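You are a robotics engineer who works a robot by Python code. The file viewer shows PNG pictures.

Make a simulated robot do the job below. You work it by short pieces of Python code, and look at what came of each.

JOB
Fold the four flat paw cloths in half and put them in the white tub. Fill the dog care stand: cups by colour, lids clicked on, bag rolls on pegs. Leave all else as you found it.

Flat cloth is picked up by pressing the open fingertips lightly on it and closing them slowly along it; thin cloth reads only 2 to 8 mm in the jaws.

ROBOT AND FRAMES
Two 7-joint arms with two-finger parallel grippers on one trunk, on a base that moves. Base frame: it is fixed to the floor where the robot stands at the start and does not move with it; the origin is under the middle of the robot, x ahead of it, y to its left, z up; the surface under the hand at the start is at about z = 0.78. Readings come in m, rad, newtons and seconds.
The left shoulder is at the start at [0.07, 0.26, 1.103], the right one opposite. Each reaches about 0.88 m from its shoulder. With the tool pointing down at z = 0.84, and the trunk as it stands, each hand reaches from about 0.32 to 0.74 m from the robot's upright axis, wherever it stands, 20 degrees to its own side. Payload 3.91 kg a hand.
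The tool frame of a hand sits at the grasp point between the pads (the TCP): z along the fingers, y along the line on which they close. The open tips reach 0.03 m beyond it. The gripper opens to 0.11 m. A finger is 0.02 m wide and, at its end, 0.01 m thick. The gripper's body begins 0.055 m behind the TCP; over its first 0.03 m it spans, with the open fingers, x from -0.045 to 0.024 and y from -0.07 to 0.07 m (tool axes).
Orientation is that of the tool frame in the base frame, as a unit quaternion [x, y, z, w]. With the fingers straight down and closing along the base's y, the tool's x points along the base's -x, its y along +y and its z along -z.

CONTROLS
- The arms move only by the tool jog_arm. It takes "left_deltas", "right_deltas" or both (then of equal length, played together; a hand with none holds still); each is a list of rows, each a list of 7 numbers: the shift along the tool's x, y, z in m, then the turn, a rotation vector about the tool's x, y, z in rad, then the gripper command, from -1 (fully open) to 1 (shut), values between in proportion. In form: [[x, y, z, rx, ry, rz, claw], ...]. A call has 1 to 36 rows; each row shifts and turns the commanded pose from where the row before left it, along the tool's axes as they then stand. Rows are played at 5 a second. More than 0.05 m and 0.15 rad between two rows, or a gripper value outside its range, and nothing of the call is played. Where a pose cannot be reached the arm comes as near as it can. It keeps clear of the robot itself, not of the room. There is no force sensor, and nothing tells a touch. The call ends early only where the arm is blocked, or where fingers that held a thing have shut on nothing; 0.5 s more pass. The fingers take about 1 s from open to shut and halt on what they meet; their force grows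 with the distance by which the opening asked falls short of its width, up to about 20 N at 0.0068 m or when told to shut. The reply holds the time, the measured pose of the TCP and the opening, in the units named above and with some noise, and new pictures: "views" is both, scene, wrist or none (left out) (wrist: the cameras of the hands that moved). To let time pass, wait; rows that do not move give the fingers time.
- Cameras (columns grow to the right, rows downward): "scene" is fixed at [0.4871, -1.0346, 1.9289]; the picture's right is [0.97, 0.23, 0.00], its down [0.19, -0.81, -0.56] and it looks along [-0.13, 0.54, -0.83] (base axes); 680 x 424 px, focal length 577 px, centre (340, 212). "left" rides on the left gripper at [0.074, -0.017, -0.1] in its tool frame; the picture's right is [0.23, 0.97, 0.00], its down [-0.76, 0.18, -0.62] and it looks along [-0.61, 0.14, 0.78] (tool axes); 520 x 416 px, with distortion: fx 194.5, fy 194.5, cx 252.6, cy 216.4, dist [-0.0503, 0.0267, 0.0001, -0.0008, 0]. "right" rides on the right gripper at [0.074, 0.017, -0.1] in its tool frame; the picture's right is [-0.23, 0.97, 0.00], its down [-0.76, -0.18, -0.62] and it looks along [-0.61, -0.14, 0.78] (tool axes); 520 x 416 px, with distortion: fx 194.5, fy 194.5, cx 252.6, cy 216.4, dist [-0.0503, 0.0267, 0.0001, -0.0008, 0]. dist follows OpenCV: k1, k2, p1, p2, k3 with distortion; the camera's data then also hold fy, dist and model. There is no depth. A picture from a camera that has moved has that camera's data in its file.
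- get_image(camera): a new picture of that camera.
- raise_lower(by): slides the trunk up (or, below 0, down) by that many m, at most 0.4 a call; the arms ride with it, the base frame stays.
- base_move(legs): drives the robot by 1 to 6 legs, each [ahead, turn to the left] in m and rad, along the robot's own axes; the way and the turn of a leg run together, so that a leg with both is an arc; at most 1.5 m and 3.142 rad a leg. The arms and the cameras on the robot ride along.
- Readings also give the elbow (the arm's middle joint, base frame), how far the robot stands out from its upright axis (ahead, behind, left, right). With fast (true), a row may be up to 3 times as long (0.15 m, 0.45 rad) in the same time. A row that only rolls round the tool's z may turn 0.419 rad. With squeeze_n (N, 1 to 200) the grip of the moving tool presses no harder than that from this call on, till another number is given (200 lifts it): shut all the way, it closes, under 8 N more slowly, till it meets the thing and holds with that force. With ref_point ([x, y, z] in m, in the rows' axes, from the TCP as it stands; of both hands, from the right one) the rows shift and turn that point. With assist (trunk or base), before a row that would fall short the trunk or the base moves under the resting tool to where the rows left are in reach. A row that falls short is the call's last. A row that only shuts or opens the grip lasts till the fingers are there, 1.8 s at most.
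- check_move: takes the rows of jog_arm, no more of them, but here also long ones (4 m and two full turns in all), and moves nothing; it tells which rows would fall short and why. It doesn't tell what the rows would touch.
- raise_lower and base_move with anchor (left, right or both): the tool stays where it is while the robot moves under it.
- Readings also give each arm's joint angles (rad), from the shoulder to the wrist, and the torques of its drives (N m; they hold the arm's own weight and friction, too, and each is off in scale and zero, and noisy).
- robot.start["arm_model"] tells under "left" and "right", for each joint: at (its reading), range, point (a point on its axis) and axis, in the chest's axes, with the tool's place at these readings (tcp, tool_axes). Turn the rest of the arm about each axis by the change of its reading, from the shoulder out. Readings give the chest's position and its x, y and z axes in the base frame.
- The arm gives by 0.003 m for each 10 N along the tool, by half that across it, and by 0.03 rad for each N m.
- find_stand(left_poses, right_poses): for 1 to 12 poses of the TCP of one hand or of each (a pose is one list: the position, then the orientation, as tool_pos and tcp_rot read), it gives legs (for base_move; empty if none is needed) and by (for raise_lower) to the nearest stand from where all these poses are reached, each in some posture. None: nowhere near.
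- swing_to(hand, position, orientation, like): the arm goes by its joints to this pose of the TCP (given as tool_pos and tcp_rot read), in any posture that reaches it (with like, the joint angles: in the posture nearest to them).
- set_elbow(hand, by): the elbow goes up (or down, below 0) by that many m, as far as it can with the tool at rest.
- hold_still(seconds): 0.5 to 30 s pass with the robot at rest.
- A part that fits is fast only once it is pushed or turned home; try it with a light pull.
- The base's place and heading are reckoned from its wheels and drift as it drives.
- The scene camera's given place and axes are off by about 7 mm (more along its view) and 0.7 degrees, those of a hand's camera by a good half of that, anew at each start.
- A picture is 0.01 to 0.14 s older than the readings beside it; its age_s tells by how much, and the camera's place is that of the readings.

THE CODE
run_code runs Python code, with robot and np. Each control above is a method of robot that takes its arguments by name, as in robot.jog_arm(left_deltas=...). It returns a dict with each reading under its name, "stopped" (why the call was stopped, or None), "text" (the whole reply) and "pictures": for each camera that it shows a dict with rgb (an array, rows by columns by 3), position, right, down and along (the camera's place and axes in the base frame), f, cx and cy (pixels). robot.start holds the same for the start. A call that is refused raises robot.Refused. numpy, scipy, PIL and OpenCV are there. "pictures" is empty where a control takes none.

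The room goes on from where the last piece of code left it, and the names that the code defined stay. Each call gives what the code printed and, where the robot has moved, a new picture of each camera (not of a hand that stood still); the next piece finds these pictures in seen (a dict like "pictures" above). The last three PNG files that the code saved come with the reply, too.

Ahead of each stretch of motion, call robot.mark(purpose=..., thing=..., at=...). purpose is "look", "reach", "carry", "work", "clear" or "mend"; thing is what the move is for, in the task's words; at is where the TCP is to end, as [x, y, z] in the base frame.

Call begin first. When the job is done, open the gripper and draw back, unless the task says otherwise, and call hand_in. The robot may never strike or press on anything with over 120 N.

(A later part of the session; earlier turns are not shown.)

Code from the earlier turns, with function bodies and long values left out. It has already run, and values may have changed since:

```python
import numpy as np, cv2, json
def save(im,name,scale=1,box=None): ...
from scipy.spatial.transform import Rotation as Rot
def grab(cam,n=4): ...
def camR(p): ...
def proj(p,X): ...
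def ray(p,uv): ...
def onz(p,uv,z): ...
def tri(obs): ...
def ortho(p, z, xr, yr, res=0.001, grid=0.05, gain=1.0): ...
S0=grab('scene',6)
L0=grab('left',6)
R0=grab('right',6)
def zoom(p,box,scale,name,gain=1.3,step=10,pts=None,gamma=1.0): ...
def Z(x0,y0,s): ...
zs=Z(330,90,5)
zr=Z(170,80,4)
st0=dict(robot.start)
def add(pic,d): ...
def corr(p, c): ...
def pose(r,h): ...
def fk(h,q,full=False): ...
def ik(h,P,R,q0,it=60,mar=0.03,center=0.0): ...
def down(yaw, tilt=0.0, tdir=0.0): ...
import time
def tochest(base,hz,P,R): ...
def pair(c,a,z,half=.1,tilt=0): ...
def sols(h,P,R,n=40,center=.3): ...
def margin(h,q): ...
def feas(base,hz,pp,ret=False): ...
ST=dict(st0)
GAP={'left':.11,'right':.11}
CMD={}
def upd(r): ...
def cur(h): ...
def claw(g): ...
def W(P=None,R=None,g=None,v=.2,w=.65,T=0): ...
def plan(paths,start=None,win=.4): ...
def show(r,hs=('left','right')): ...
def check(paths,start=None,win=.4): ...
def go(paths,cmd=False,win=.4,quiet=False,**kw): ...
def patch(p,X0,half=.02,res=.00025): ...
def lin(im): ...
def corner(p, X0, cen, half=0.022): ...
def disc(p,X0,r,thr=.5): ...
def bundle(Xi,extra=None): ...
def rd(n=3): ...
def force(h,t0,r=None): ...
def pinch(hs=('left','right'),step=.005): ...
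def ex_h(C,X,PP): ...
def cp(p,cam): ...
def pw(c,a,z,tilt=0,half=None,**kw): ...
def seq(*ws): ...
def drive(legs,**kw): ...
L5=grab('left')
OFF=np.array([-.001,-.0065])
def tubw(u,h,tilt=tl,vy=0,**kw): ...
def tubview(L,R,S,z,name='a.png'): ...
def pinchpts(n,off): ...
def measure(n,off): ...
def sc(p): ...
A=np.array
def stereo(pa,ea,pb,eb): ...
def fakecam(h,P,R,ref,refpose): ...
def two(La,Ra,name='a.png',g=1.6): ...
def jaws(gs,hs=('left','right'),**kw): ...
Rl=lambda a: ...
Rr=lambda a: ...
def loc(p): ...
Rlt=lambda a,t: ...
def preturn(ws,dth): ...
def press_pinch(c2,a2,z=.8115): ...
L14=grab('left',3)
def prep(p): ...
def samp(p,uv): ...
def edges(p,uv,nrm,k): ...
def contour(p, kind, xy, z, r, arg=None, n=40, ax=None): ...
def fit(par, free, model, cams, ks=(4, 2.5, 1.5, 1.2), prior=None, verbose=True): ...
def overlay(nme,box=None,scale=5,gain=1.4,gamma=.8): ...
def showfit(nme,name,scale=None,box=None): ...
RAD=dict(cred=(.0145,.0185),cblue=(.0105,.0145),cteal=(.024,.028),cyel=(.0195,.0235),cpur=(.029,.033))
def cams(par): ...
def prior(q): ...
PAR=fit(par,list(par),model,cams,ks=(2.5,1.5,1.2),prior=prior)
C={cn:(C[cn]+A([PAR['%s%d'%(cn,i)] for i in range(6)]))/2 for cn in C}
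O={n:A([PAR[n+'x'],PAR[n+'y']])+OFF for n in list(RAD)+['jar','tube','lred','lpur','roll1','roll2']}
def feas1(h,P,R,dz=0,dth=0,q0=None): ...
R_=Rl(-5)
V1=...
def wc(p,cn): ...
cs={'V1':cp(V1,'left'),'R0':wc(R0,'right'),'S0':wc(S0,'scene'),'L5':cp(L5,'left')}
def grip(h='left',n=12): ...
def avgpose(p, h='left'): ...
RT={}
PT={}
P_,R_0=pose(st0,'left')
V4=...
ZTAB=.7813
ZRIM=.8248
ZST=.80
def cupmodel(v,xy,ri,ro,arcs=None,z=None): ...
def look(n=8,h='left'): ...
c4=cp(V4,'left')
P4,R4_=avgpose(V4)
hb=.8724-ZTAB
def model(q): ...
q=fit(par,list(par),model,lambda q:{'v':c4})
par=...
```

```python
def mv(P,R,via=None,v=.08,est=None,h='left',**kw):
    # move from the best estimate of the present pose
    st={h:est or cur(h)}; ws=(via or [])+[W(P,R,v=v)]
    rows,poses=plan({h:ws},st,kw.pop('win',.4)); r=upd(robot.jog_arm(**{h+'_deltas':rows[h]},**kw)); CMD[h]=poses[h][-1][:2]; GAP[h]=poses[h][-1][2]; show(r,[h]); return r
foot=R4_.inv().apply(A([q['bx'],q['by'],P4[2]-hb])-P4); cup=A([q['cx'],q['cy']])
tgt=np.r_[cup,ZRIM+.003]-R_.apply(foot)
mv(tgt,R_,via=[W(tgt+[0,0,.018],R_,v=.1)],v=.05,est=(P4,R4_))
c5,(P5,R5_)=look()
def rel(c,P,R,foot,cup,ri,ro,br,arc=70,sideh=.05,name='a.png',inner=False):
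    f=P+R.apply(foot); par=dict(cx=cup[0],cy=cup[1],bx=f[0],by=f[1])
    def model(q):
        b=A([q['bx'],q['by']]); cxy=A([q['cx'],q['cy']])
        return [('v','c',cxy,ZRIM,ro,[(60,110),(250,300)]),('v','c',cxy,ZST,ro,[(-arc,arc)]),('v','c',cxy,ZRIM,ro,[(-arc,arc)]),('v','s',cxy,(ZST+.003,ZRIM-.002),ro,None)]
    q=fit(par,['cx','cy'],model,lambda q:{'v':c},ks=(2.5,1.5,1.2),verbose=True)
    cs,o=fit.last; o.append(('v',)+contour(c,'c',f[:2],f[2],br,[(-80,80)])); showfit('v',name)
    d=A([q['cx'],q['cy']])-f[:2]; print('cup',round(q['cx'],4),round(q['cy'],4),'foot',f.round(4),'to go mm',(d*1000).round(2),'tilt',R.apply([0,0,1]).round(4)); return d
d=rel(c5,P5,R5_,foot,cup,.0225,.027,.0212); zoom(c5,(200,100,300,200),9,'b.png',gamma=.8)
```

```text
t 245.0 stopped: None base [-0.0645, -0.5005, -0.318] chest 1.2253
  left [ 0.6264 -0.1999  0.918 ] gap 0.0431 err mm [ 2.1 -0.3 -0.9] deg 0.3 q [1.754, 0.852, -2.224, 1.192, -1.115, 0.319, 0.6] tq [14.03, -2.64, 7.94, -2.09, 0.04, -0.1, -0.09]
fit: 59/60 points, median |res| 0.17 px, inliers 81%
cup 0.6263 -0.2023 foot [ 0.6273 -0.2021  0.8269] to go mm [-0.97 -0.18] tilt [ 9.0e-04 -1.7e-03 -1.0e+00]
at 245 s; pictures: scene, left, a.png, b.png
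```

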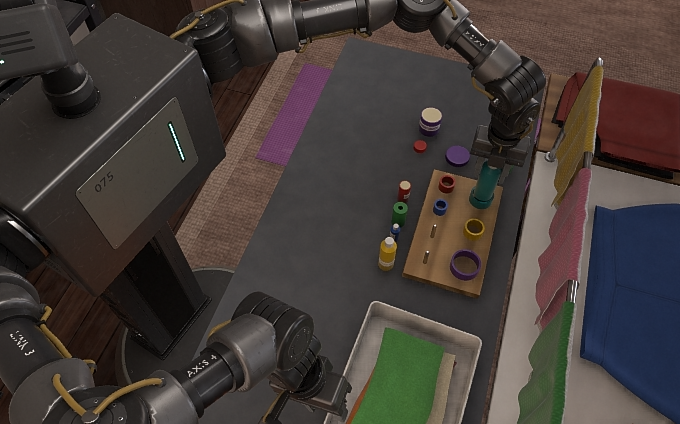

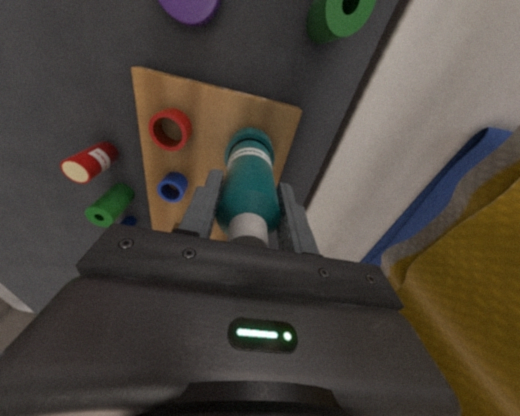

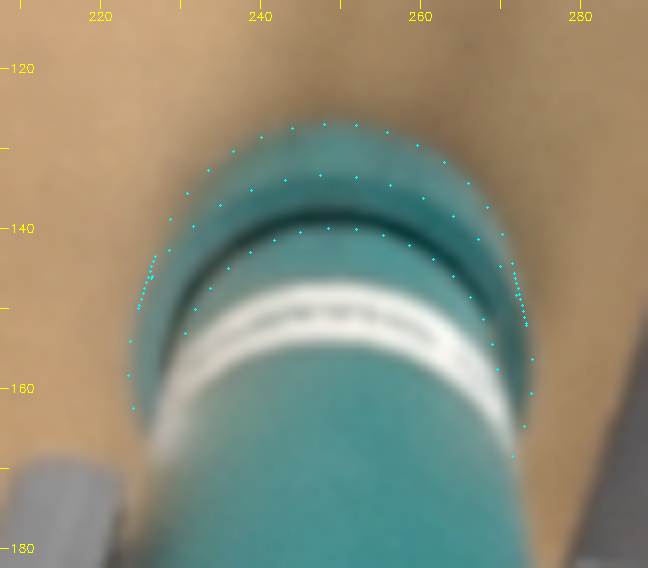

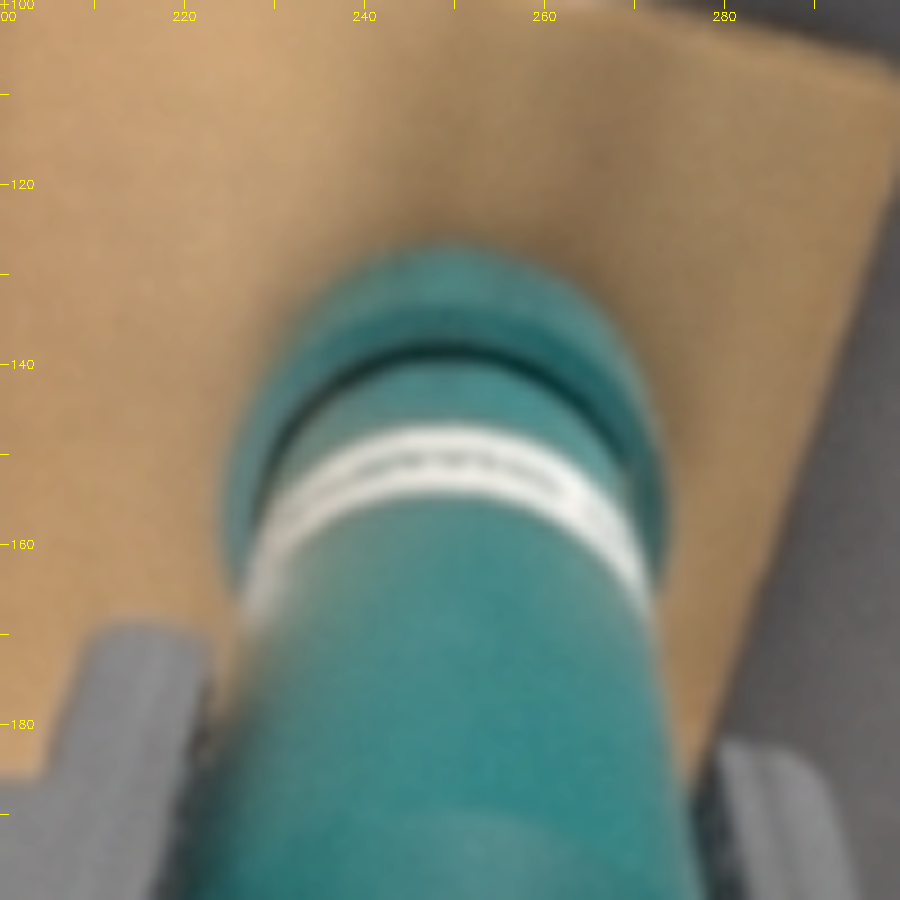

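```python
def nudge(steps,h='left',g=None,**kw):
    P,R=CMD[h]; rows=[]
    for i,d in enumerate(steps):
        gg=GAP[h] if g is None else g[i]
        rows.append([float(x) for x in R.inv().apply(d)]+[0,0,0,claw(gg)]); P=P+d
    r=upd(robot.jog_arm(**{h+'_deltas':rows},**kw)); CMD[h]=(P,R); GAP[h]=gg; show(r,[h]); return r
def dn(z): return A([0,0,-z])
def insert(d,z_in=.009,rest=.019,gap0=.0):
    z0=cur('left')[0][2]; t0=A(ST['left_joint torques'])
    nudge([np.r_[d,0],dn(z_in/3),dn(z_in/3),dn(z_in/3)])
    lag=cur('left')[0][2]-(z0-z_in); print('lag mm %.1f'%(lag*1000),'F',force('left',t0).round(1))
    if lag>.0022: return False
    nudge([dn(rest*.35),dn(rest*.3),dn(rest*.2),dn(rest*.15)])
    lag=cur('left')[0][2]-(z0-z_in-rest); print('lag mm %.1f'%(lag*1000),'F',force('left',t0).round(1)); return True
CMD['left']=(P5,R_)
ok=insert(d,.008,.0195)
```

```text
t 246.0 stopped: None base [-0.0645, -0.5005, -0.316] chest 1.2253
  left [ 0.625  -0.2002  0.9109] gap 0.0431 err mm [ 0.6 -0.3  0.9] deg 0.3 q [1.738, 0.853, -2.22, 1.197, -1.105, 0.305, 0.607] tq [14.24, -3.01, 7.62, -2.26, 0.2, 0.33, -0.27]
lag mm 0.9 F [ 0.1  0.8 -0.2]
t 247.1 stopped: None base [-0.0645, -0.5005, -0.316] chest 1.2249
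  left [ 0.6251 -0.2003  0.8943] gap 0.0431 err mm [ 0.7 -0.4  3.8] deg 0.2 q [1.67, 0.85, -2.154, 1.155, -1.115, 0.281, 0.576] tq [12.12, -2.21, 6.7, -0.91, 0.75, 0.54, -0.24]
lag mm 3.8 F [-0.4  1.3  4.9]
at 247 s; pictures: scene, left
```

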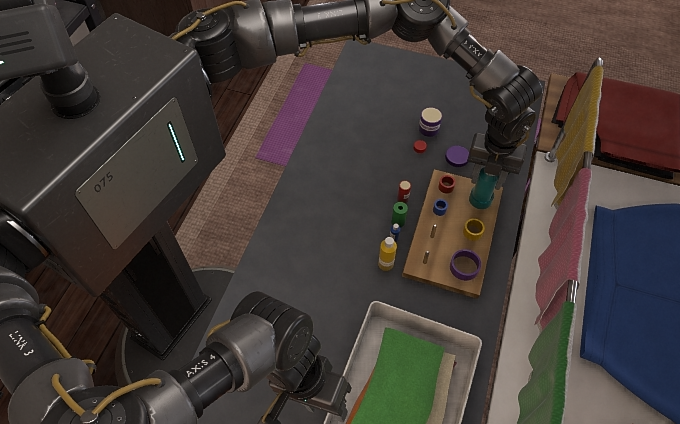

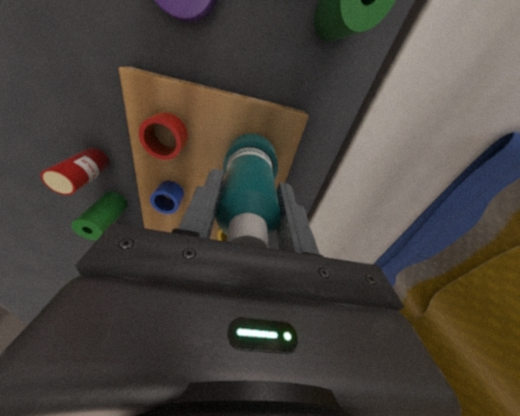

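```python
V6=grab('left',6); prep(V6)
col=lambda p:p['rgb'][140:162,247:252].astype(float).mean((1,2)).round(0)
print(col(c5),col(V6))
robot.mark(purpose='clear',thing='teal bottle',at=[.625,-.2,.985])
P=CMD['left'][0]+[0,0,.003]
go({'left':[W(P,g=.062,T=.5),W(P+[0,0,.095],v=.15)]},cmd=True,win=.2,squeeze_n=200)
V7=grab('left',6); prep(V7)
robot.mark(purpose='reach',thing='yellow bottle',at=[float(x) for x in np.r_[O['byel'],.86]])
go({'left':[W(np.r_[O['byel']+[.03,.04],.985],R_,.056),W(np.r_[O['byel'],.94],v=.12)]})
V8=grab('left',6); prep(V8); zoom(V8,(100,0,420,260),4,'a.png',gamma=.8)
```

```text
[ 42.  60.  66.  67.  69.  71.  78. 112. 151. 154. 135. 139. 158. 153.
 119.  84.  73.  72.  72.  71.  70.  70.] [ 61.  56.  54.  54.  51.  43.  44.  75. 106. 114. 110. 127. 149. 143.
 110.  79.  69.  70.  70.  69.  68.  68.]
t 249.4 stopped: None base [-0.0645, -0.5005, -0.316] chest 1.2248
  left [ 0.6254 -0.2     0.9892] gap 0.0623 err mm [ 1.  -0.1  0.7] deg 0.2 q [1.862, 0.878, -2.126, 1.199, -1.319, 0.316, 0.543] tq [13.5, -4.32, 7.33, -1.97, 0.13, 0.12, -0.23]
t 252.7 stopped: None base [-0.0645, -0.5005, -0.318] chest 1.2251
  left [ 0.4405 -0.413   0.9404] gap 0.0564 err mm [-0.8  0.8  0.4] deg 0.1 q [1.826, 0.67, -2.072, 2.08, -1.154, 0.017, 1.599] tq [13.1, -0.73, 8.11, -0.31, 0.0, -0.11, -0.24]
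at 253 s; pictures: scene, left, a.png
```

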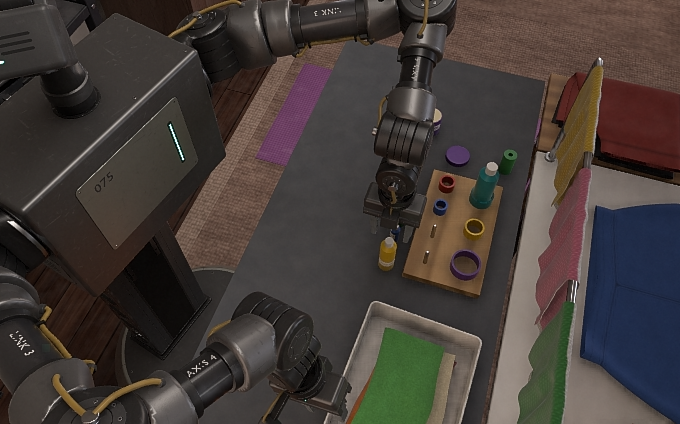

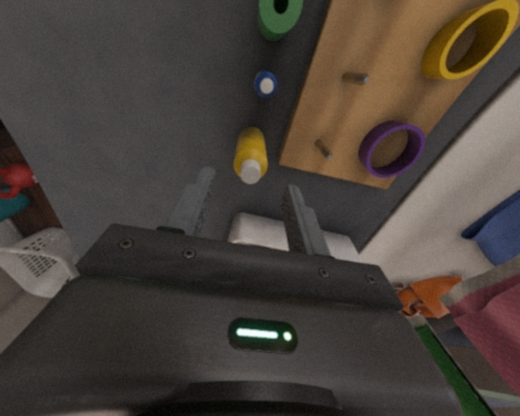

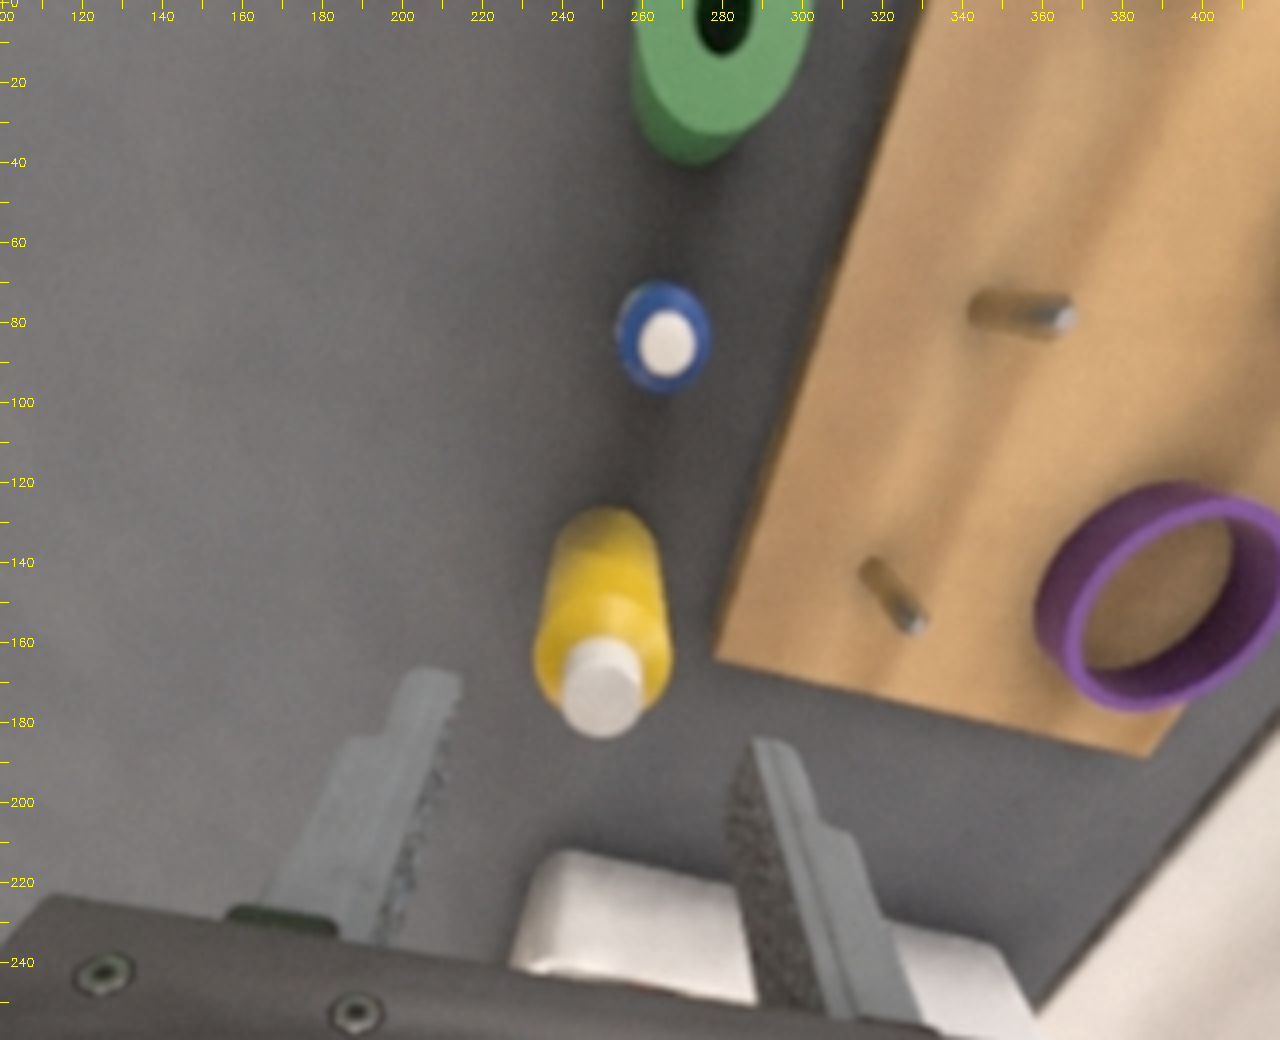

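```python
VV=dict(V1=V1,V4=V4,V6=V6,V7=V7,V8=V8)
par={'l%d'%i:PAR['left%d'%i] for i in range(6)}
for k in VV:
    for i in range(6): par['%s_%d'%(k,i)]=0.
par.update(zrim=.8266,zst=.8022,zroll=.8398,ztube=.842,rollr=.0158,rollh=.0049,tubec=.012,tuber=.0135,br=.0216,fx=-.002,yzc=.8885,yrc=.0093,yzs=.866,yr=.017,bzc=.843,brc=.0055,bzs=.831,bbr=.01)
for n in list(RAD)+['roll1','tube','byel','bblue']: par[n+'x'],par[n+'y']=O[n]+(A([.001,-.001]) if n in RAD else 0)
for n in RAD: par[n+'ri'],par[n+'ro']=PAR[n+'ri'],PAR[n+'ro']
def cams2(q):
    m=A([q['l%d'%i] for i in range(6)]); return {k:corr(p,m+A([q['%s_%d'%(k,i)] for i in range(6)])) for k,p in VV.items()}
def model(q):
    m=[]; xy=lambda n:A([q[n+'x'],q[n+'y']])
    for n,vs in dict(cred='V4 V6 V7',cblue='V4 V6 V7',cteal='V4',cyel='V8',cpur='V1 V8').items():
        for v in vs.split():
            m+=[(v,'c',xy(n),q['zrim'],q[n+'ri'],None),(v,'c',xy(n),q['zrim'],q[n+'ro'],[(95,265)])]
            if n!='cteal': m+=[(v,'s',xy(n),(q['zst']+.004,q['zrim']-.002),q[n+'ro'],None),(v,'c',xy(n),q['zst'],q[n+'ro'],[(-60,60)])]
    for v in('V4','V6','V7','V8'): m+=[(v,'c',xy('roll1'),q['zroll'],q['rollh'],None),(v,'c',xy('roll1'),q['zroll'],q['rollr'],[(95,265)])]
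    for v in('V4','V6','V7'): m+=[(v,'c',xy('tube'),q['ztube'],q['tubec'],None),(v,'s',xy('tube'),(.79,.835),q['tuber'],None),(v,'s',xy('roll1'),(.79,.832),q['rollr'],None)]
    f=P4+R4_.apply([q['fx'],0,hb]); m+=[('V4','c',f[:2],f[2],q['br'],[(-65,65)]),('V4','s',f[:2],(f[2]+.003,f[2]+.06),q['br'],None)]
    y=xy('byel'); m+=[('V1','c',y,q['yzc'],q['yrc'],None),('V1','c',y,q['yzs'],q['yr'],None),('V8','c',y,q['yzc'],q['yrc'],[(95,265)]),('V8','s',y,(.79,.86),q['yr'],None),('V8','c',y,q['yzs'],q['yr'],[(85,125),(235,275)])]
    b=xy('bblue'); m+=[('V8','c',b,q['bzc'],q['brc'],None),('V8','c',b,q['bzs'],q['bbr'],None),('V4','c',b,q['bzc'],q['brc'],[(95,265)]),('V4','s',b,(.79,.825),q['bbr'],None)]
    return m
def prior(q): return [(q['l%d'%i]-PAR['left%d'%i])/(.0015 if i<3 else .003) for i in range(6)]+[q['%s_%d'%(k,i)]/(.0005 if i<3 else .0015) for k in VV for i in range(6)]+[(q['zst']-.8025)/.001]
t=time.time(); Q=fit(par,list(par),model,cams2,ks=(3,2,1.3),prior=prior); print(time.time()-t)
print({k:round(float(v),4) for k,v in Q.items()})
showfit('V8','a.png',box=(220,0,520,200)); showfit('V7','b.png')
```

```text
fit: 1554/1627 points, median |res| 0.11 px, inliers 94%
20.212643146514893
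{'l0': 0.0016, 'l1': 0.0026, 'l2': -0.0091, 'l3': -0.0001, 'l4': 0.0009, 'l5': 0.0018, 'V1_0': 0.0, 'V1_1': 0.0001, 'V1_2': 0.0002, 'V1_3': 0.0007, 'V1_4': -0.0002, 'V1_5': -0.0002, 'V4_0': -0.0002, 'V4_1': -0.0001, 'V4_2': 0.0001, 'V4_3': -0.0, 'V4_4': 0.0002, 'V4_5': 0.0008, 'V6_0': -0.0002, 'V6_1': 0.0002, 'V6_2': 0.0001, 'V6_3': 0.0004, 'V6_4': 0.0006, 'V6_5': 0.0005, 'V7_0': 0.0, 'V7_1': 0.0003, 'V7_2': -0.0003, 'V7_3': -0.0003, 'V7_4': 0.0004, 'V7_5': 0.0005, 'V8_0': 0.0, 'V8_1': -0.0004, 'V8_2': -0.0001, 'V8_3': -0.0008, 'V8_4': -0.0006, 'V8_5': -0.0017, 'zrim': 0.8262, 'zst': 0.802, 'zroll': 0.8399, 'ztube': 0.8422, 'rollr': 0.0158, 'rollh': 0.0051, 'tubec': 0.0118, 'tuber': 0.0135, 'br': 0.0214, 'fx': -0.003, 'yzc': 0.8869, 'yrc': 0.0093, 'yzs': 0.8659, 'yr': 0.0171, 'bzc': 0.8432, 'brc': 0.0059, 'bzs': 0.8041, 'bbr': 0.0103, 'credx': 0.5405, 'credy': -0.1848, 'cbluex': 0.5345, 'cbluey': -0.2546, 'ctealx': 0.6243, 'ctealy': -0.2019, 'cyelx': 0.6164, 'cyely': -0.296, 'cpurx': 0.6086, 'cpury': -0.3908, 'roll1x': 0.446, 'roll1y': -0.2952, 'tubex': 0.4454, 'tubey': -0.232, 'byelx': 0.4395, 'byely': -0.4138, 'bbluex': 0.4447, 'bbluey': -0.3465, 'credri': 0.0141, 'credro': 0.0184, 'cblueri': 0.0107, 'cbluero': 0.0152, 'ctealri': 0.0225, 'ctealro': 0.027, 'cyelri': 0.0177, 'cyelro': 0.022, 'cpurri': 0.0275, 'cpurro': 0.0319}
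at 253 s; pictures: a.png, b.png
```

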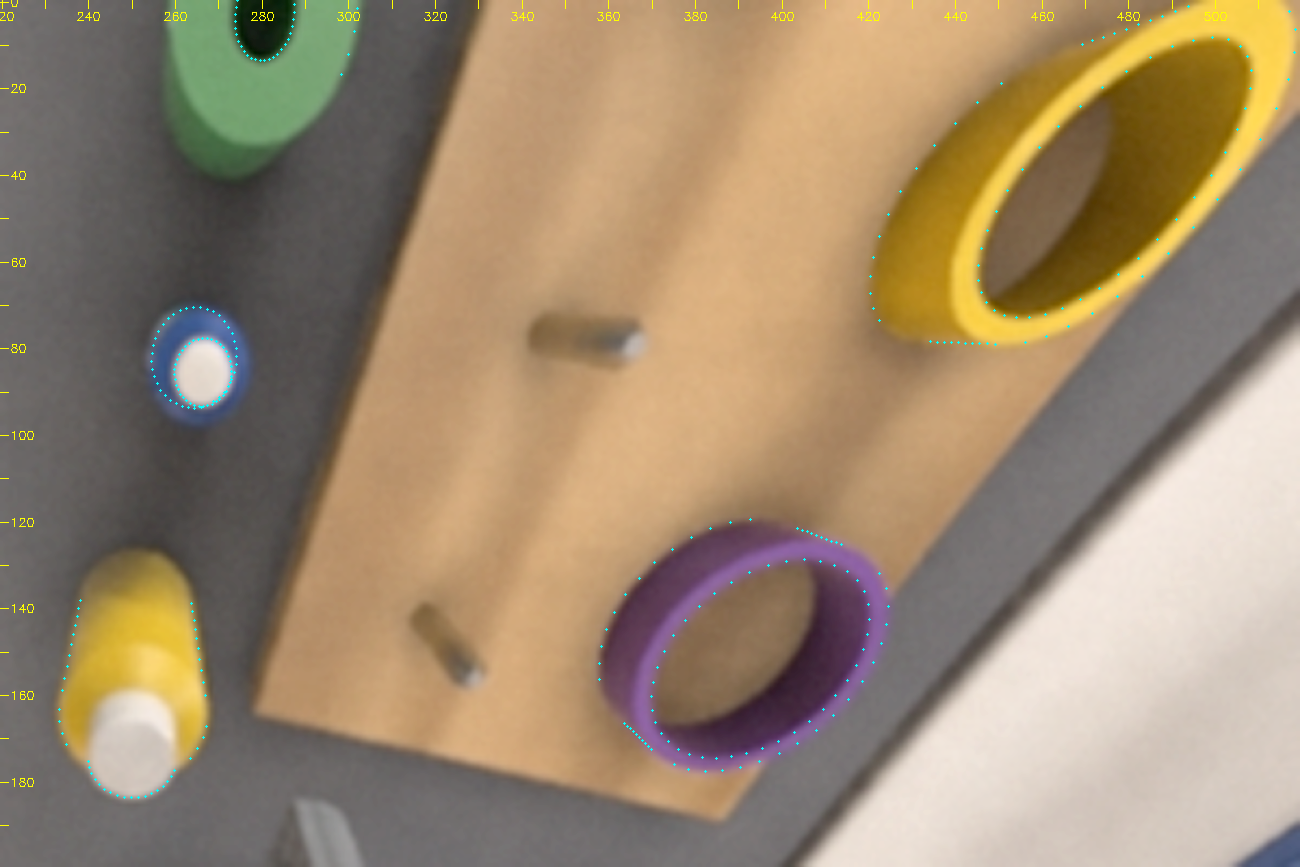

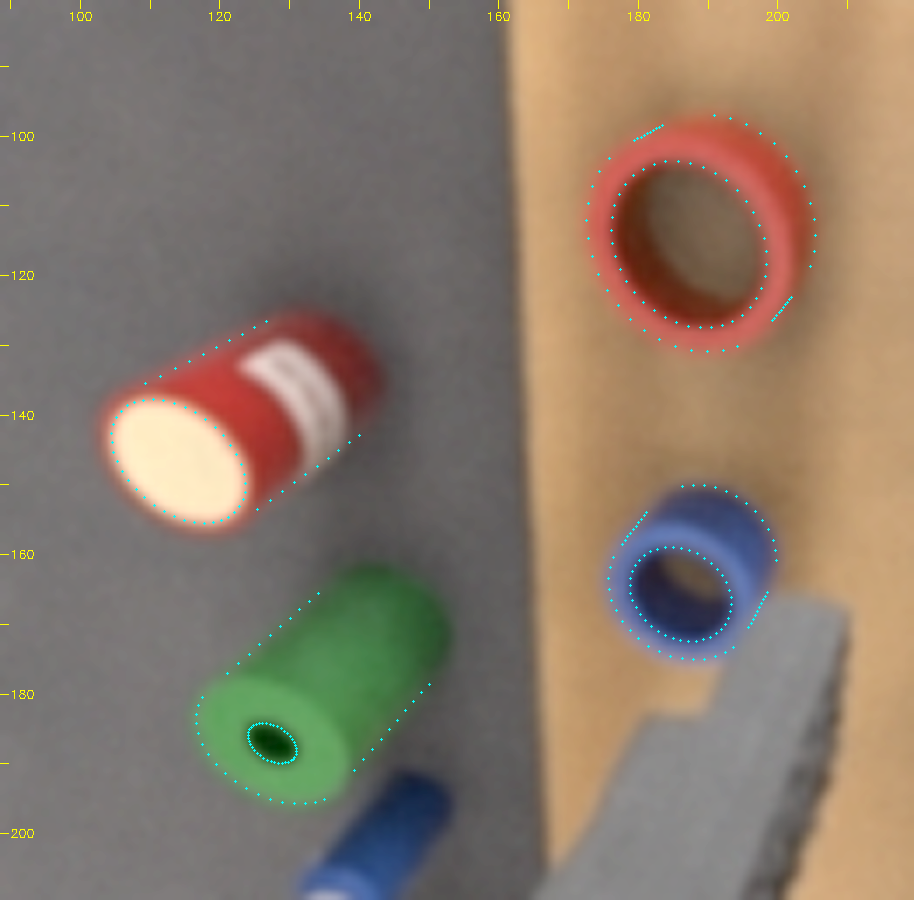

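```python
C['left']=A([Q['l%d'%i] for i in range(6)]); ZRIM=.8262; ZST=.802; ZTAB=.780
for n in list(RAD)+['roll1','tube','byel','bblue']: O[n]=A([Q[n+'x'],Q[n+'y']])
def heldfoot(c,P,R,hb,br,sideh=.05,name='b.png',foot0=None,arc=65,freer=True):
    f=P+R.apply([0,0,hb] if foot0 is None else foot0); par=dict(bx=f[0],by=f[1],br=br)
    def model(q):
        b=A([q['bx'],q['by']]); return [('v','c',b,f[2],q['br'],[(-arc,arc)]),('v','s',b,(f[2]+.003,f[2]+sideh),q['br'],None)]
    q=fit(par,['bx','by','br'] if freer else ['bx','by'],model,lambda q:{'v':c},ks=(3,2,1.3)); showfit('v',name)
    ft=R.inv().apply(A([q['bx'],q['by'],f[2]])-P); print('foot in tool',ft.round(4),'r',round(q['br'],4)); return ft,q['br']
robot.mark(purpose='reach',thing='yellow bottle',at=[float(x) for x in np.r_[O['byel'],.857]])
mv(np.r_[O['byel'],.857],R_,via=[W(np.r_[O['byel'],.885],R_,v=.12)],v=.07,est=avgpose(V8))
r=grip(); c,(P,R)=look(); hb=P[2]-ZTAB
foot,br=heldfoot(c,P,R,hb,.017,.04)
if .03<ST['left_finger_gap']<.037 and np.abs(foot[:2]).max()<.005:
    tgt=np.r_[O['cyel'],ZRIM+.004]-R_.apply(foot)
    robot.mark(purpose='carry',thing='yellow bottle',at=[float(x) for x in tgt-[0,0,.028]])
    mv(tgt,R_,via=[W(np.r_[O['byel'],.925],R_,v=.12),W((.48,-.39,.955),v=.17),W(np.r_[tgt[:2]-[.015,.01],.955],v=.17),W(tgt+[0,0,.02],v=.1)],v=.05,est=(P,R))
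    c5,(P5,R5_)=look(); d=rel(c5,P5,R5_,foot,O['cyel'],Q['cyelri'],Q['cyelro'],br)
```

```text
t 254.6 stopped: None base [-0.0645, -0.5005, -0.318] chest 1.2234
  left [ 0.4408 -0.4138  0.8569] gap 0.0564 err mm [ 1.3 -0.  -0.1] deg 0.1 q [1.651, 0.628, -2.135, 1.969, -1.042, -0.126, 1.52] tq [13.18, -0.83, 7.95, 0.63, 0.09, -0.09, -0.19]
t 255.9 stopped: None base [-0.0645, -0.5005, -0.318] chest 1.2234
  left [ 0.4408 -0.4141  0.8572] gap 0.0329 err mm [ 1.3 -0.3  0.2] deg 0.4 q [1.651, 0.625, -2.135, 1.97, -1.045, -0.129, 1.518] tq [12.9, -0.19, 7.54, 0.38, -0.21, 0.15, -0.24]
fit: 34/34 points, median |res| 0.08 px, inliers 88%
foot in tool [-0.0024  0.0001  0.0773] r 0.0174
t 260.0 stopped: None base [-0.0645, -0.5005, -0.318] chest 1.2283
  left [ 0.6175 -0.2934  0.9054] gap 0.0329 err mm [ 0.9  0.3 -2.1] deg 0.3 q [1.705, 0.728, -2.155, 1.283, -1.103, 0.255, 0.819] tq [14.87, -1.55, 8.06, -1.89, 0.06, -0.13, -0.17]
fit: 56/60 points, median |res| 0.19 px, inliers 86%
cup 0.6164 -0.2969 foot [ 0.6161 -0.2957  0.8282] to go mm [ 0.32 -1.2 ] tilt [-0.0018 -0.0034 -1.    ]
at 260 s; pictures: scene, left, b.png, a.png
```

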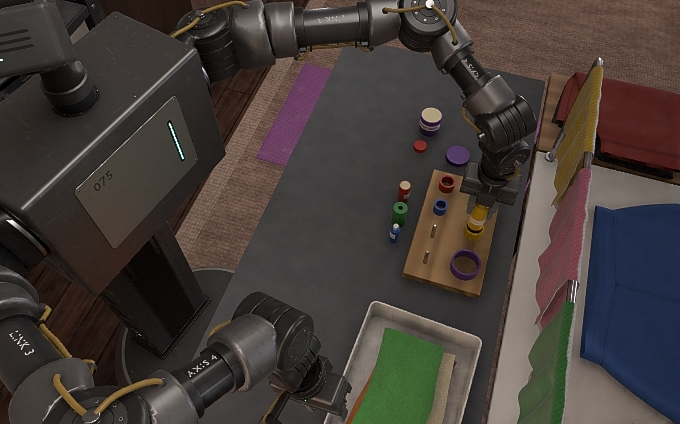

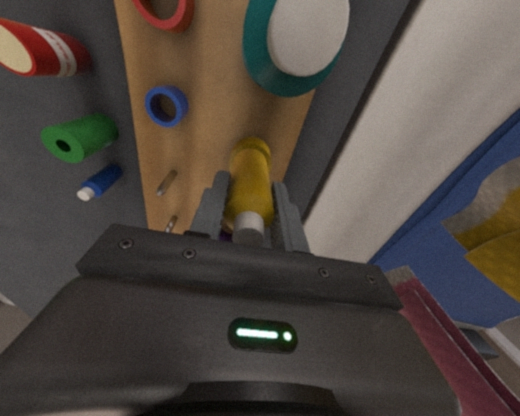

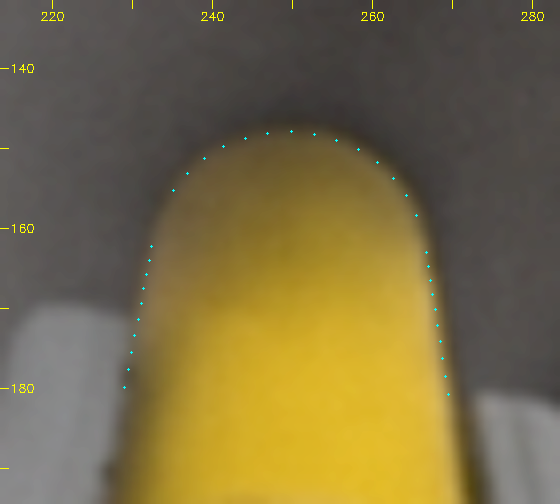

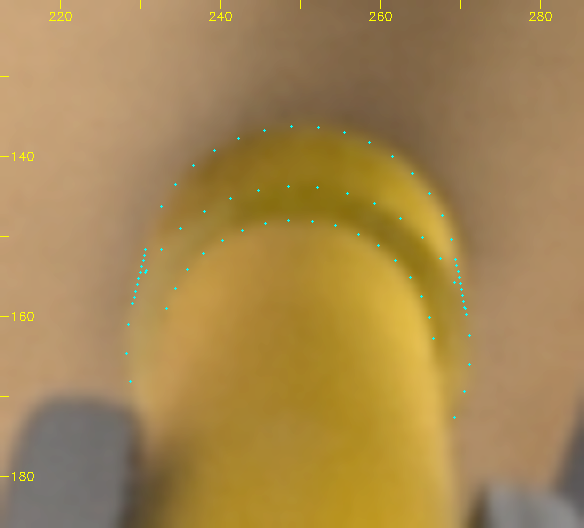

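```python
CMD['left']=(P5,R_)
ok=insert(A([.0003,-.0014]),.008,.0185)
```

```text
t 261.1 stopped: None base [-0.0645, -0.5005, -0.318] chest 1.2283
  left [ 0.6183 -0.2952  0.8973] gap 0.0329 err mm [ 1.7 -0.7 -0.2] deg 0.2 q [1.686, 0.721, -2.154, 1.269, -1.091, 0.251, 0.817] tq [15.29, -0.7, 7.67, -1.73, -0.15, -0.15, -0.17]
lag mm -0.1 F [ 1.  -0.9 -1.3]
t 262.2 stopped: None base [-0.0645, -0.5005, -0.318] chest 1.2283
  left [ 0.6174 -0.2954  0.8793] gap 0.0329 err mm [ 0.8 -0.9  0.3] deg 0.2 q [1.648, 0.714, -2.15, 1.251, -1.063, 0.239, 0.813] tq [15.63, -0.77, 7.37, -1.95, -0.34, -0.04, -0.13]
lag mm 0.4 F [ 1.6 -1.1 -2.3]
at 262 s; pictures: scene, left
```

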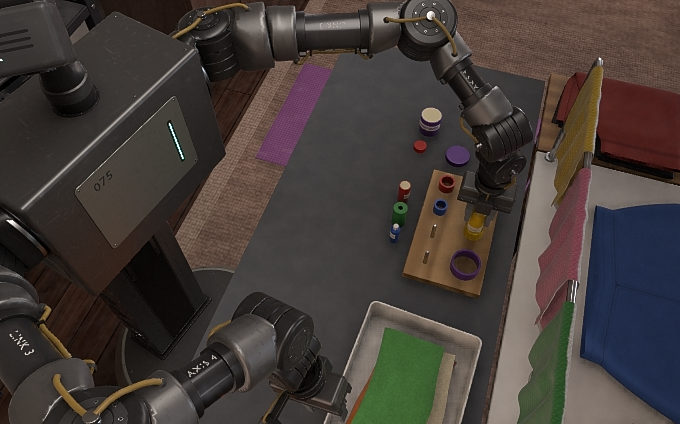

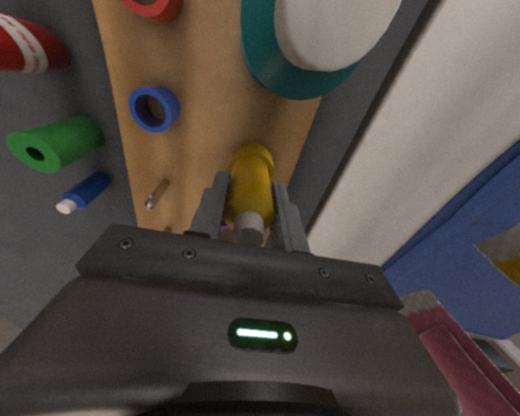

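```python
def release(g,up,thing,then=None):
    P=CMD['left'][0].copy(); P[2]=max(P[2],cur('left')[0][2])
    robot.mark(purpose='clear',thing=thing,at=[float(x) for x in P+[0,0,up]])
    go({'left':[W(P,g=g,T=.45),W(P+[0,0,up],v=.16)]},cmd=True,win=.2,quiet=True)
release(.05,.08,'yellow bottle')
robot.mark(purpose='reach',thing='blue bottle',at=[float(x) for x in np.r_[O['bblue'],.842]])
go({'left':[W(np.r_[O['bblue']+[.04,.012],.955],R_,.042),W(np.r_[O['bblue'],.895],v=.12)]})
c,(P,R)=look(); V9c=c
par=dict(x=O['bblue'][0],y=O['bblue'][1],zs=.832,r=.0099,rc=.0058)
def model(q):
    b=A([q['x'],q['y']]); return [('v','c',b,.843,q['rc'],[(95,265)]),('v','s',b,(.79,.825),q['r'],None),('v','c',b,ZTAB,q['r'],[(-60,60)]),('v','c',b,q['zs'],q['r'],[(-50,50)])]
q=fit(par,list(par),model,lambda q:{'v':c},ks=(3,2,1.3)); print({k:round(float(v),4) for k,v in q.items()},P.round(4)); showfit('v','a.png')
```

```text
t 266.3 stopped: None base [-0.0645, -0.5005, -0.318] chest 1.2254
  left [ 0.4447 -0.3474  0.8957] gap 0.044 err mm [-0.  -0.9  0.7] deg 0.3 q [1.71, 0.84, -2.079, 2.059, -1.148, -0.091, 1.408] tq [11.63, -0.4, 8.11, 0.34, 0.05, 0.05, -0.26]
fit: 61/62 points, median |res| 0.15 px, inliers 93%
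{'x': 0.4453, 'y': -0.348, 'zs': 0.8278, 'r': 0.0104, 'rc': 0.0053} [ 0.4436 -0.3473  0.8957]
at 266 s; pictures: scene, left, a.png
```

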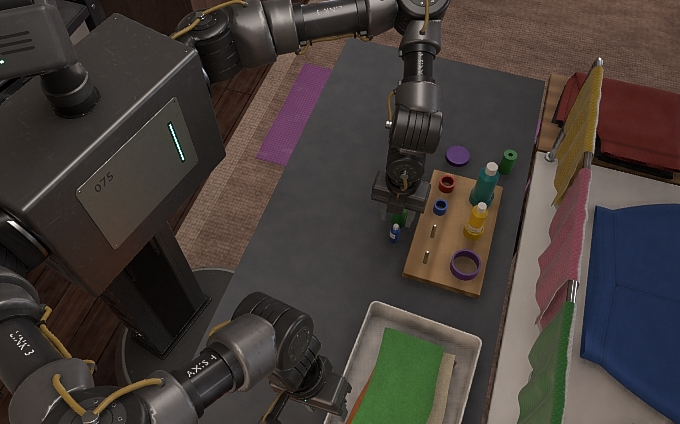

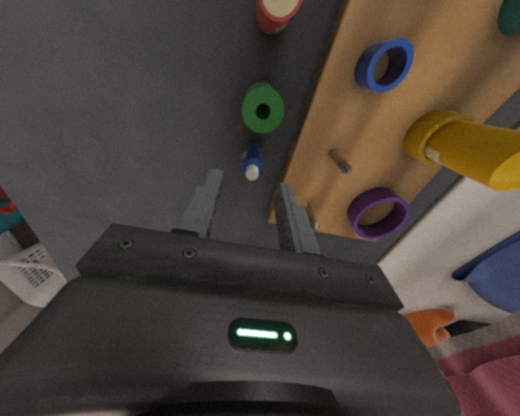

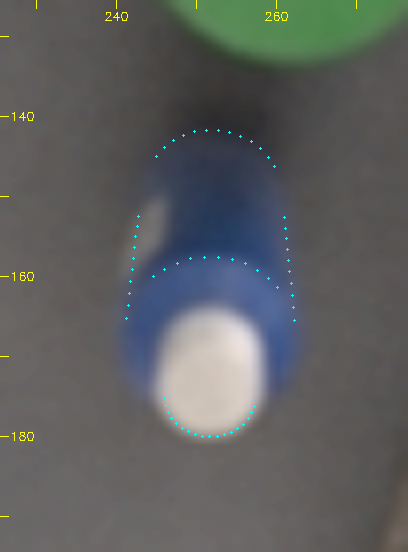

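```python
O['bblue']=A([.4452,-.3477])
mv(np.r_[O['bblue'],.840],R_,v=.09,est=(P,R))
r=grip(n=10); c,(P,R)=look(4); hb=P[2]-ZTAB
def survey(cupn,hb,br,sideh,arc=65):
    c,(P,R)=look(); foot,br2=heldfoot(c,P,R,hb,br,sideh,arc=arc)
    par=dict(cx=O[cupn][0],cy=O[cupn][1])
    q=fit(par,list(par),lambda q:[('v','c',A([q['cx'],q['cy']]),ZRIM,Q[cupn+'ri'],None),('v','c',A([q['cx'],q['cy']]),ZRIM,Q[cupn+'ro'],[(80,280)])],lambda q:{'v':c},ks=(3,2,1.3)); showfit('v','c.png')
    cup=A([q['cx'],q['cy']]); print('cup',cup.round(4),'moved mm',((cup-O[cupn])*1000).round(1)); return (P,R),foot,br2,cup
if .016<ST['left_finger_gap']<.023:
    robot.mark(purpose='carry',thing='blue bottle',at=[float(x) for x in np.r_[O['cblue'],ZST+hb]])
    mv(np.r_[O['cblue']+[-.004,-.03],.848+hb],R_,via=[W(np.r_[O['bblue'],.85+hb],R_,v=.12),W((.485,-.315,.865+hb),v=.15)],v=.12,est=(P,R))
    est,foot,br,cup=survey('cblue',hb,.0102,.025)
```

```text
t 268.2 stopped: None base [-0.0645, -0.5005, -0.318] chest 1.2289
  left [ 0.446  -0.3482  0.8397] gap 0.044 err mm [ 0.8 -0.5 -0.3] deg 0.3 q [1.573, 0.808, -2.11, 1.958, -1.042, -0.182, 1.332] tq [12.41, 0.86, 8.23, 1.02, -0.06, -0.01, -0.17]
t 269.7 stopped: None base [-0.0645, -0.5005, -0.318] chest 1.2289
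  left [ 0.4458 -0.3476  0.8399] gap 0.0201 err mm [ 0.6  0.1 -0.1] deg 0.4 q [1.573, 0.812, -2.108, 1.963, -1.04, -0.188, 1.325] tq [11.62, 0.7, 7.88, 0.79, 0.17, -0.16, -0.28]
t 272.2 stopped: None base [-0.0645, -0.5005, -0.318] chest 1.2246
  left [ 0.5325 -0.285   0.9075] gap 0.0201 err mm [ 2.  -0.4 -0.4] deg 0.5 q [1.758, 0.904, -2.121, 1.717, -1.145, 0.075, 1.031] tq [12.32, -2.31, 8.78, -0.34, -0.04, -0.16, -0.13]
fit: 32/34 points, median |res| 0.21 px, inliers 88%
foot in tool [-0.0012  0.0004  0.0599] r 0.0109
fit: 62/62 points, median |res| 0.21 px, inliers 100%
cup [ 0.5347 -0.2547] moved mm [ 0.2 -0. ]
at 272 s; pictures: scene, left, b.png, c.png
```

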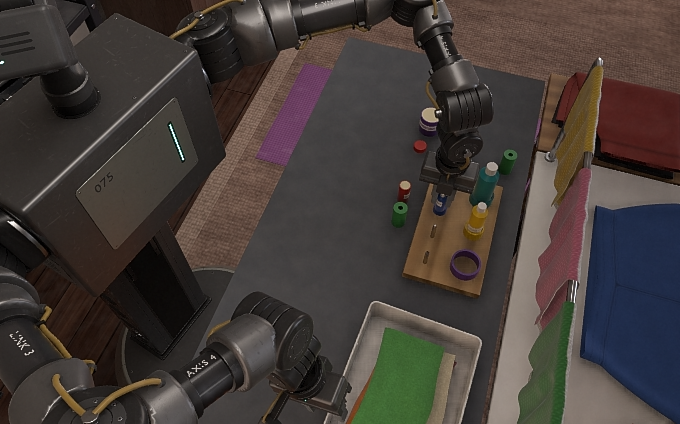

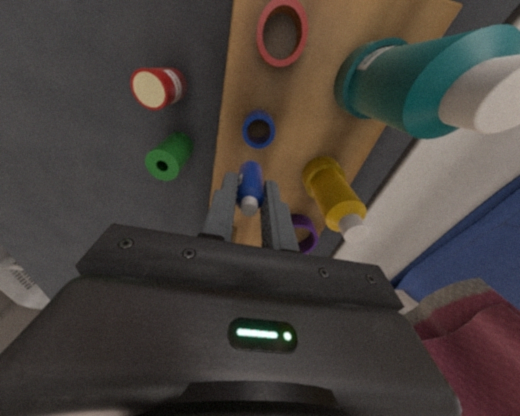

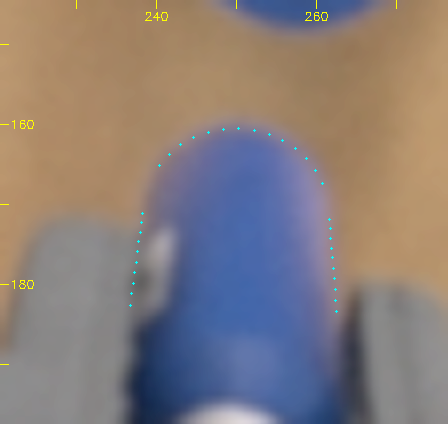

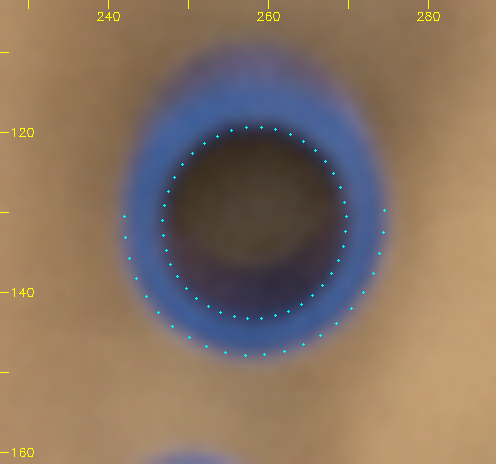

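```python
foot=A([-.0009,.0003,hb]); tgt=np.r_[cup,ZRIM+.003]-R_.apply(foot)
mv(tgt,R_,via=[W(tgt+[0,-.003,.011],R_,v=.08)],v=.04,est=est)
c5,(P5,R5_)=look(); d=rel(c5,P5,R5_,foot,cup,Q['cblueri'],Q['cbluero'],.0105); zoom(c5,(220,135,280,195),14,'b.png',gamma=.8)
```

```text
t 273.7 stopped: None base [-0.0645, -0.5005, -0.318] chest 1.2246
  left [ 0.535  -0.2533  0.8889] gap 0.0201 err mm [ 0.5  0.4 -0.2] deg 0.2 q [1.723, 0.963, -2.135, 1.679, -1.107, 0.058, 0.932] tq [11.87, -2.03, 9.05, -0.27, 0.08, -0.2, -0.16]
fit: 60/60 points, median |res| 0.13 px, inliers 83%
cup 0.5345 -0.2545 foot [ 0.5341 -0.2541  0.8291] to go mm [ 0.44 -0.36] tilt [ 6.0e-04 -2.4e-03 -1.0e+00]
at 274 s; pictures: scene, left, a.png, b.png
```

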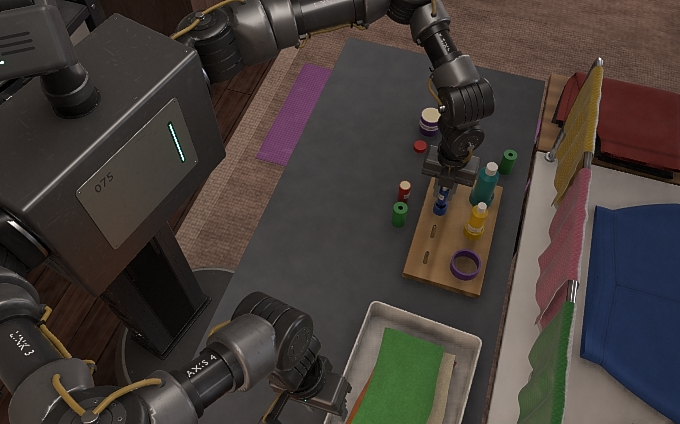

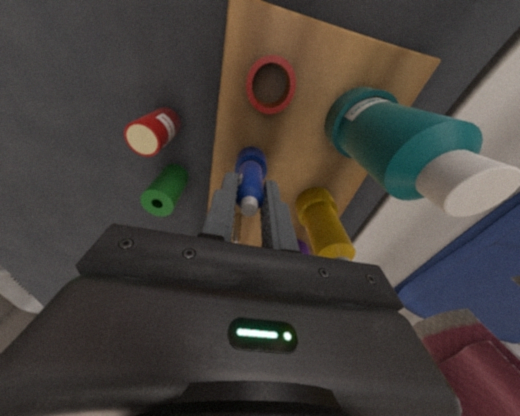

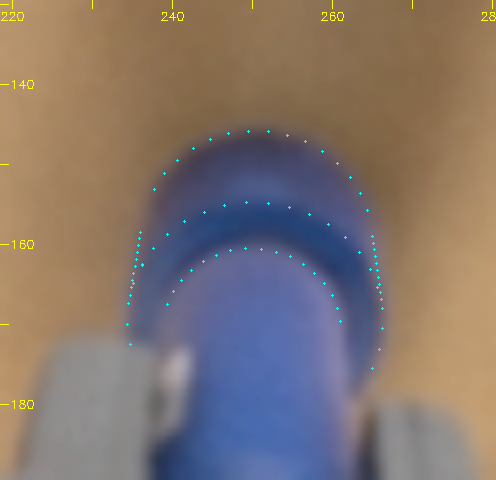

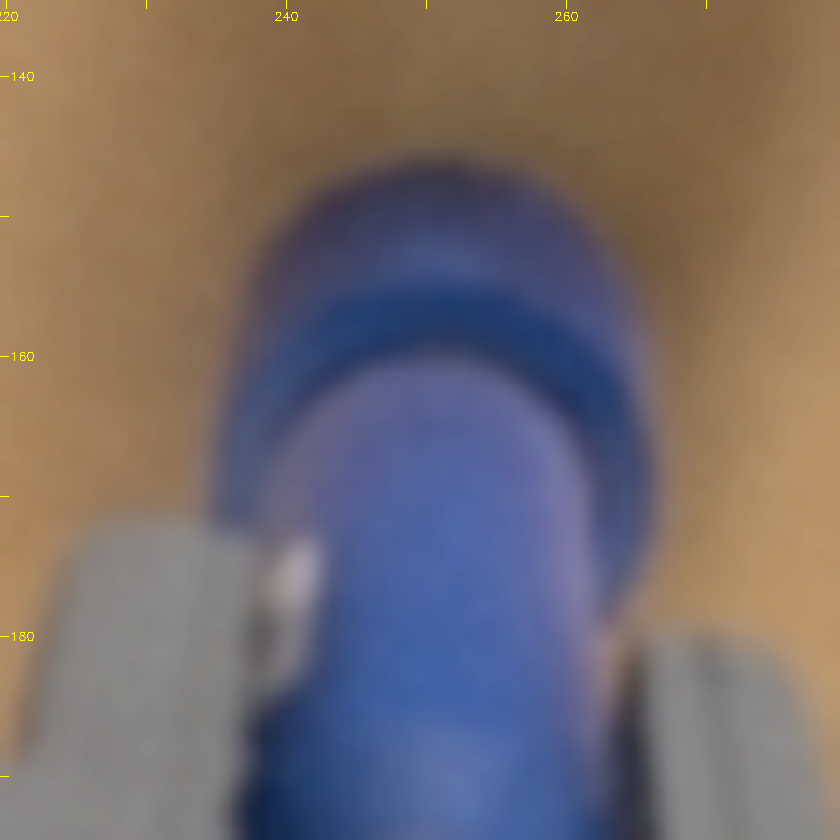

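```python
CMD['left']=(P5,R_)
ok=insert(A([.0003,-.0005]),.008,.019)
c6,_=look(3); zoom(c6,(220,135,280,215),10,'b.png',gamma=.8)
```

```text
t 274.8 stopped: None base [-0.0645, -0.5005, -0.318] chest 1.2246
  left [ 0.5354 -0.2548  0.8815] gap 0.0201 err mm [ 1.3 -1.3  0.5] deg 0.3 q [1.703, 0.956, -2.135, 1.67, -1.091, 0.051, 0.93] tq [11.77, -0.45, 7.84, -0.55, -0.24, -0.22, -0.19]
lag mm 0.6 F [ 1.1 -2.1 -0.1]
t 276.0 stopped: None base [-0.0645, -0.5005, -0.318] chest 1.2309
  left [ 0.5355 -0.2548  0.8629] gap 0.0201 err mm [ 1.4 -1.3  0.9] deg 0.4 q [1.651, 0.941, -2.152, 1.637, -1.031, 0.033, 0.916] tq [11.55, 0.31, 6.32, -0.94, -1.26, -0.27, -0.14]
lag mm 1.0 F [ 3.6 -4.5 -1.4]
at 276 s; pictures: scene, left, b.png
```

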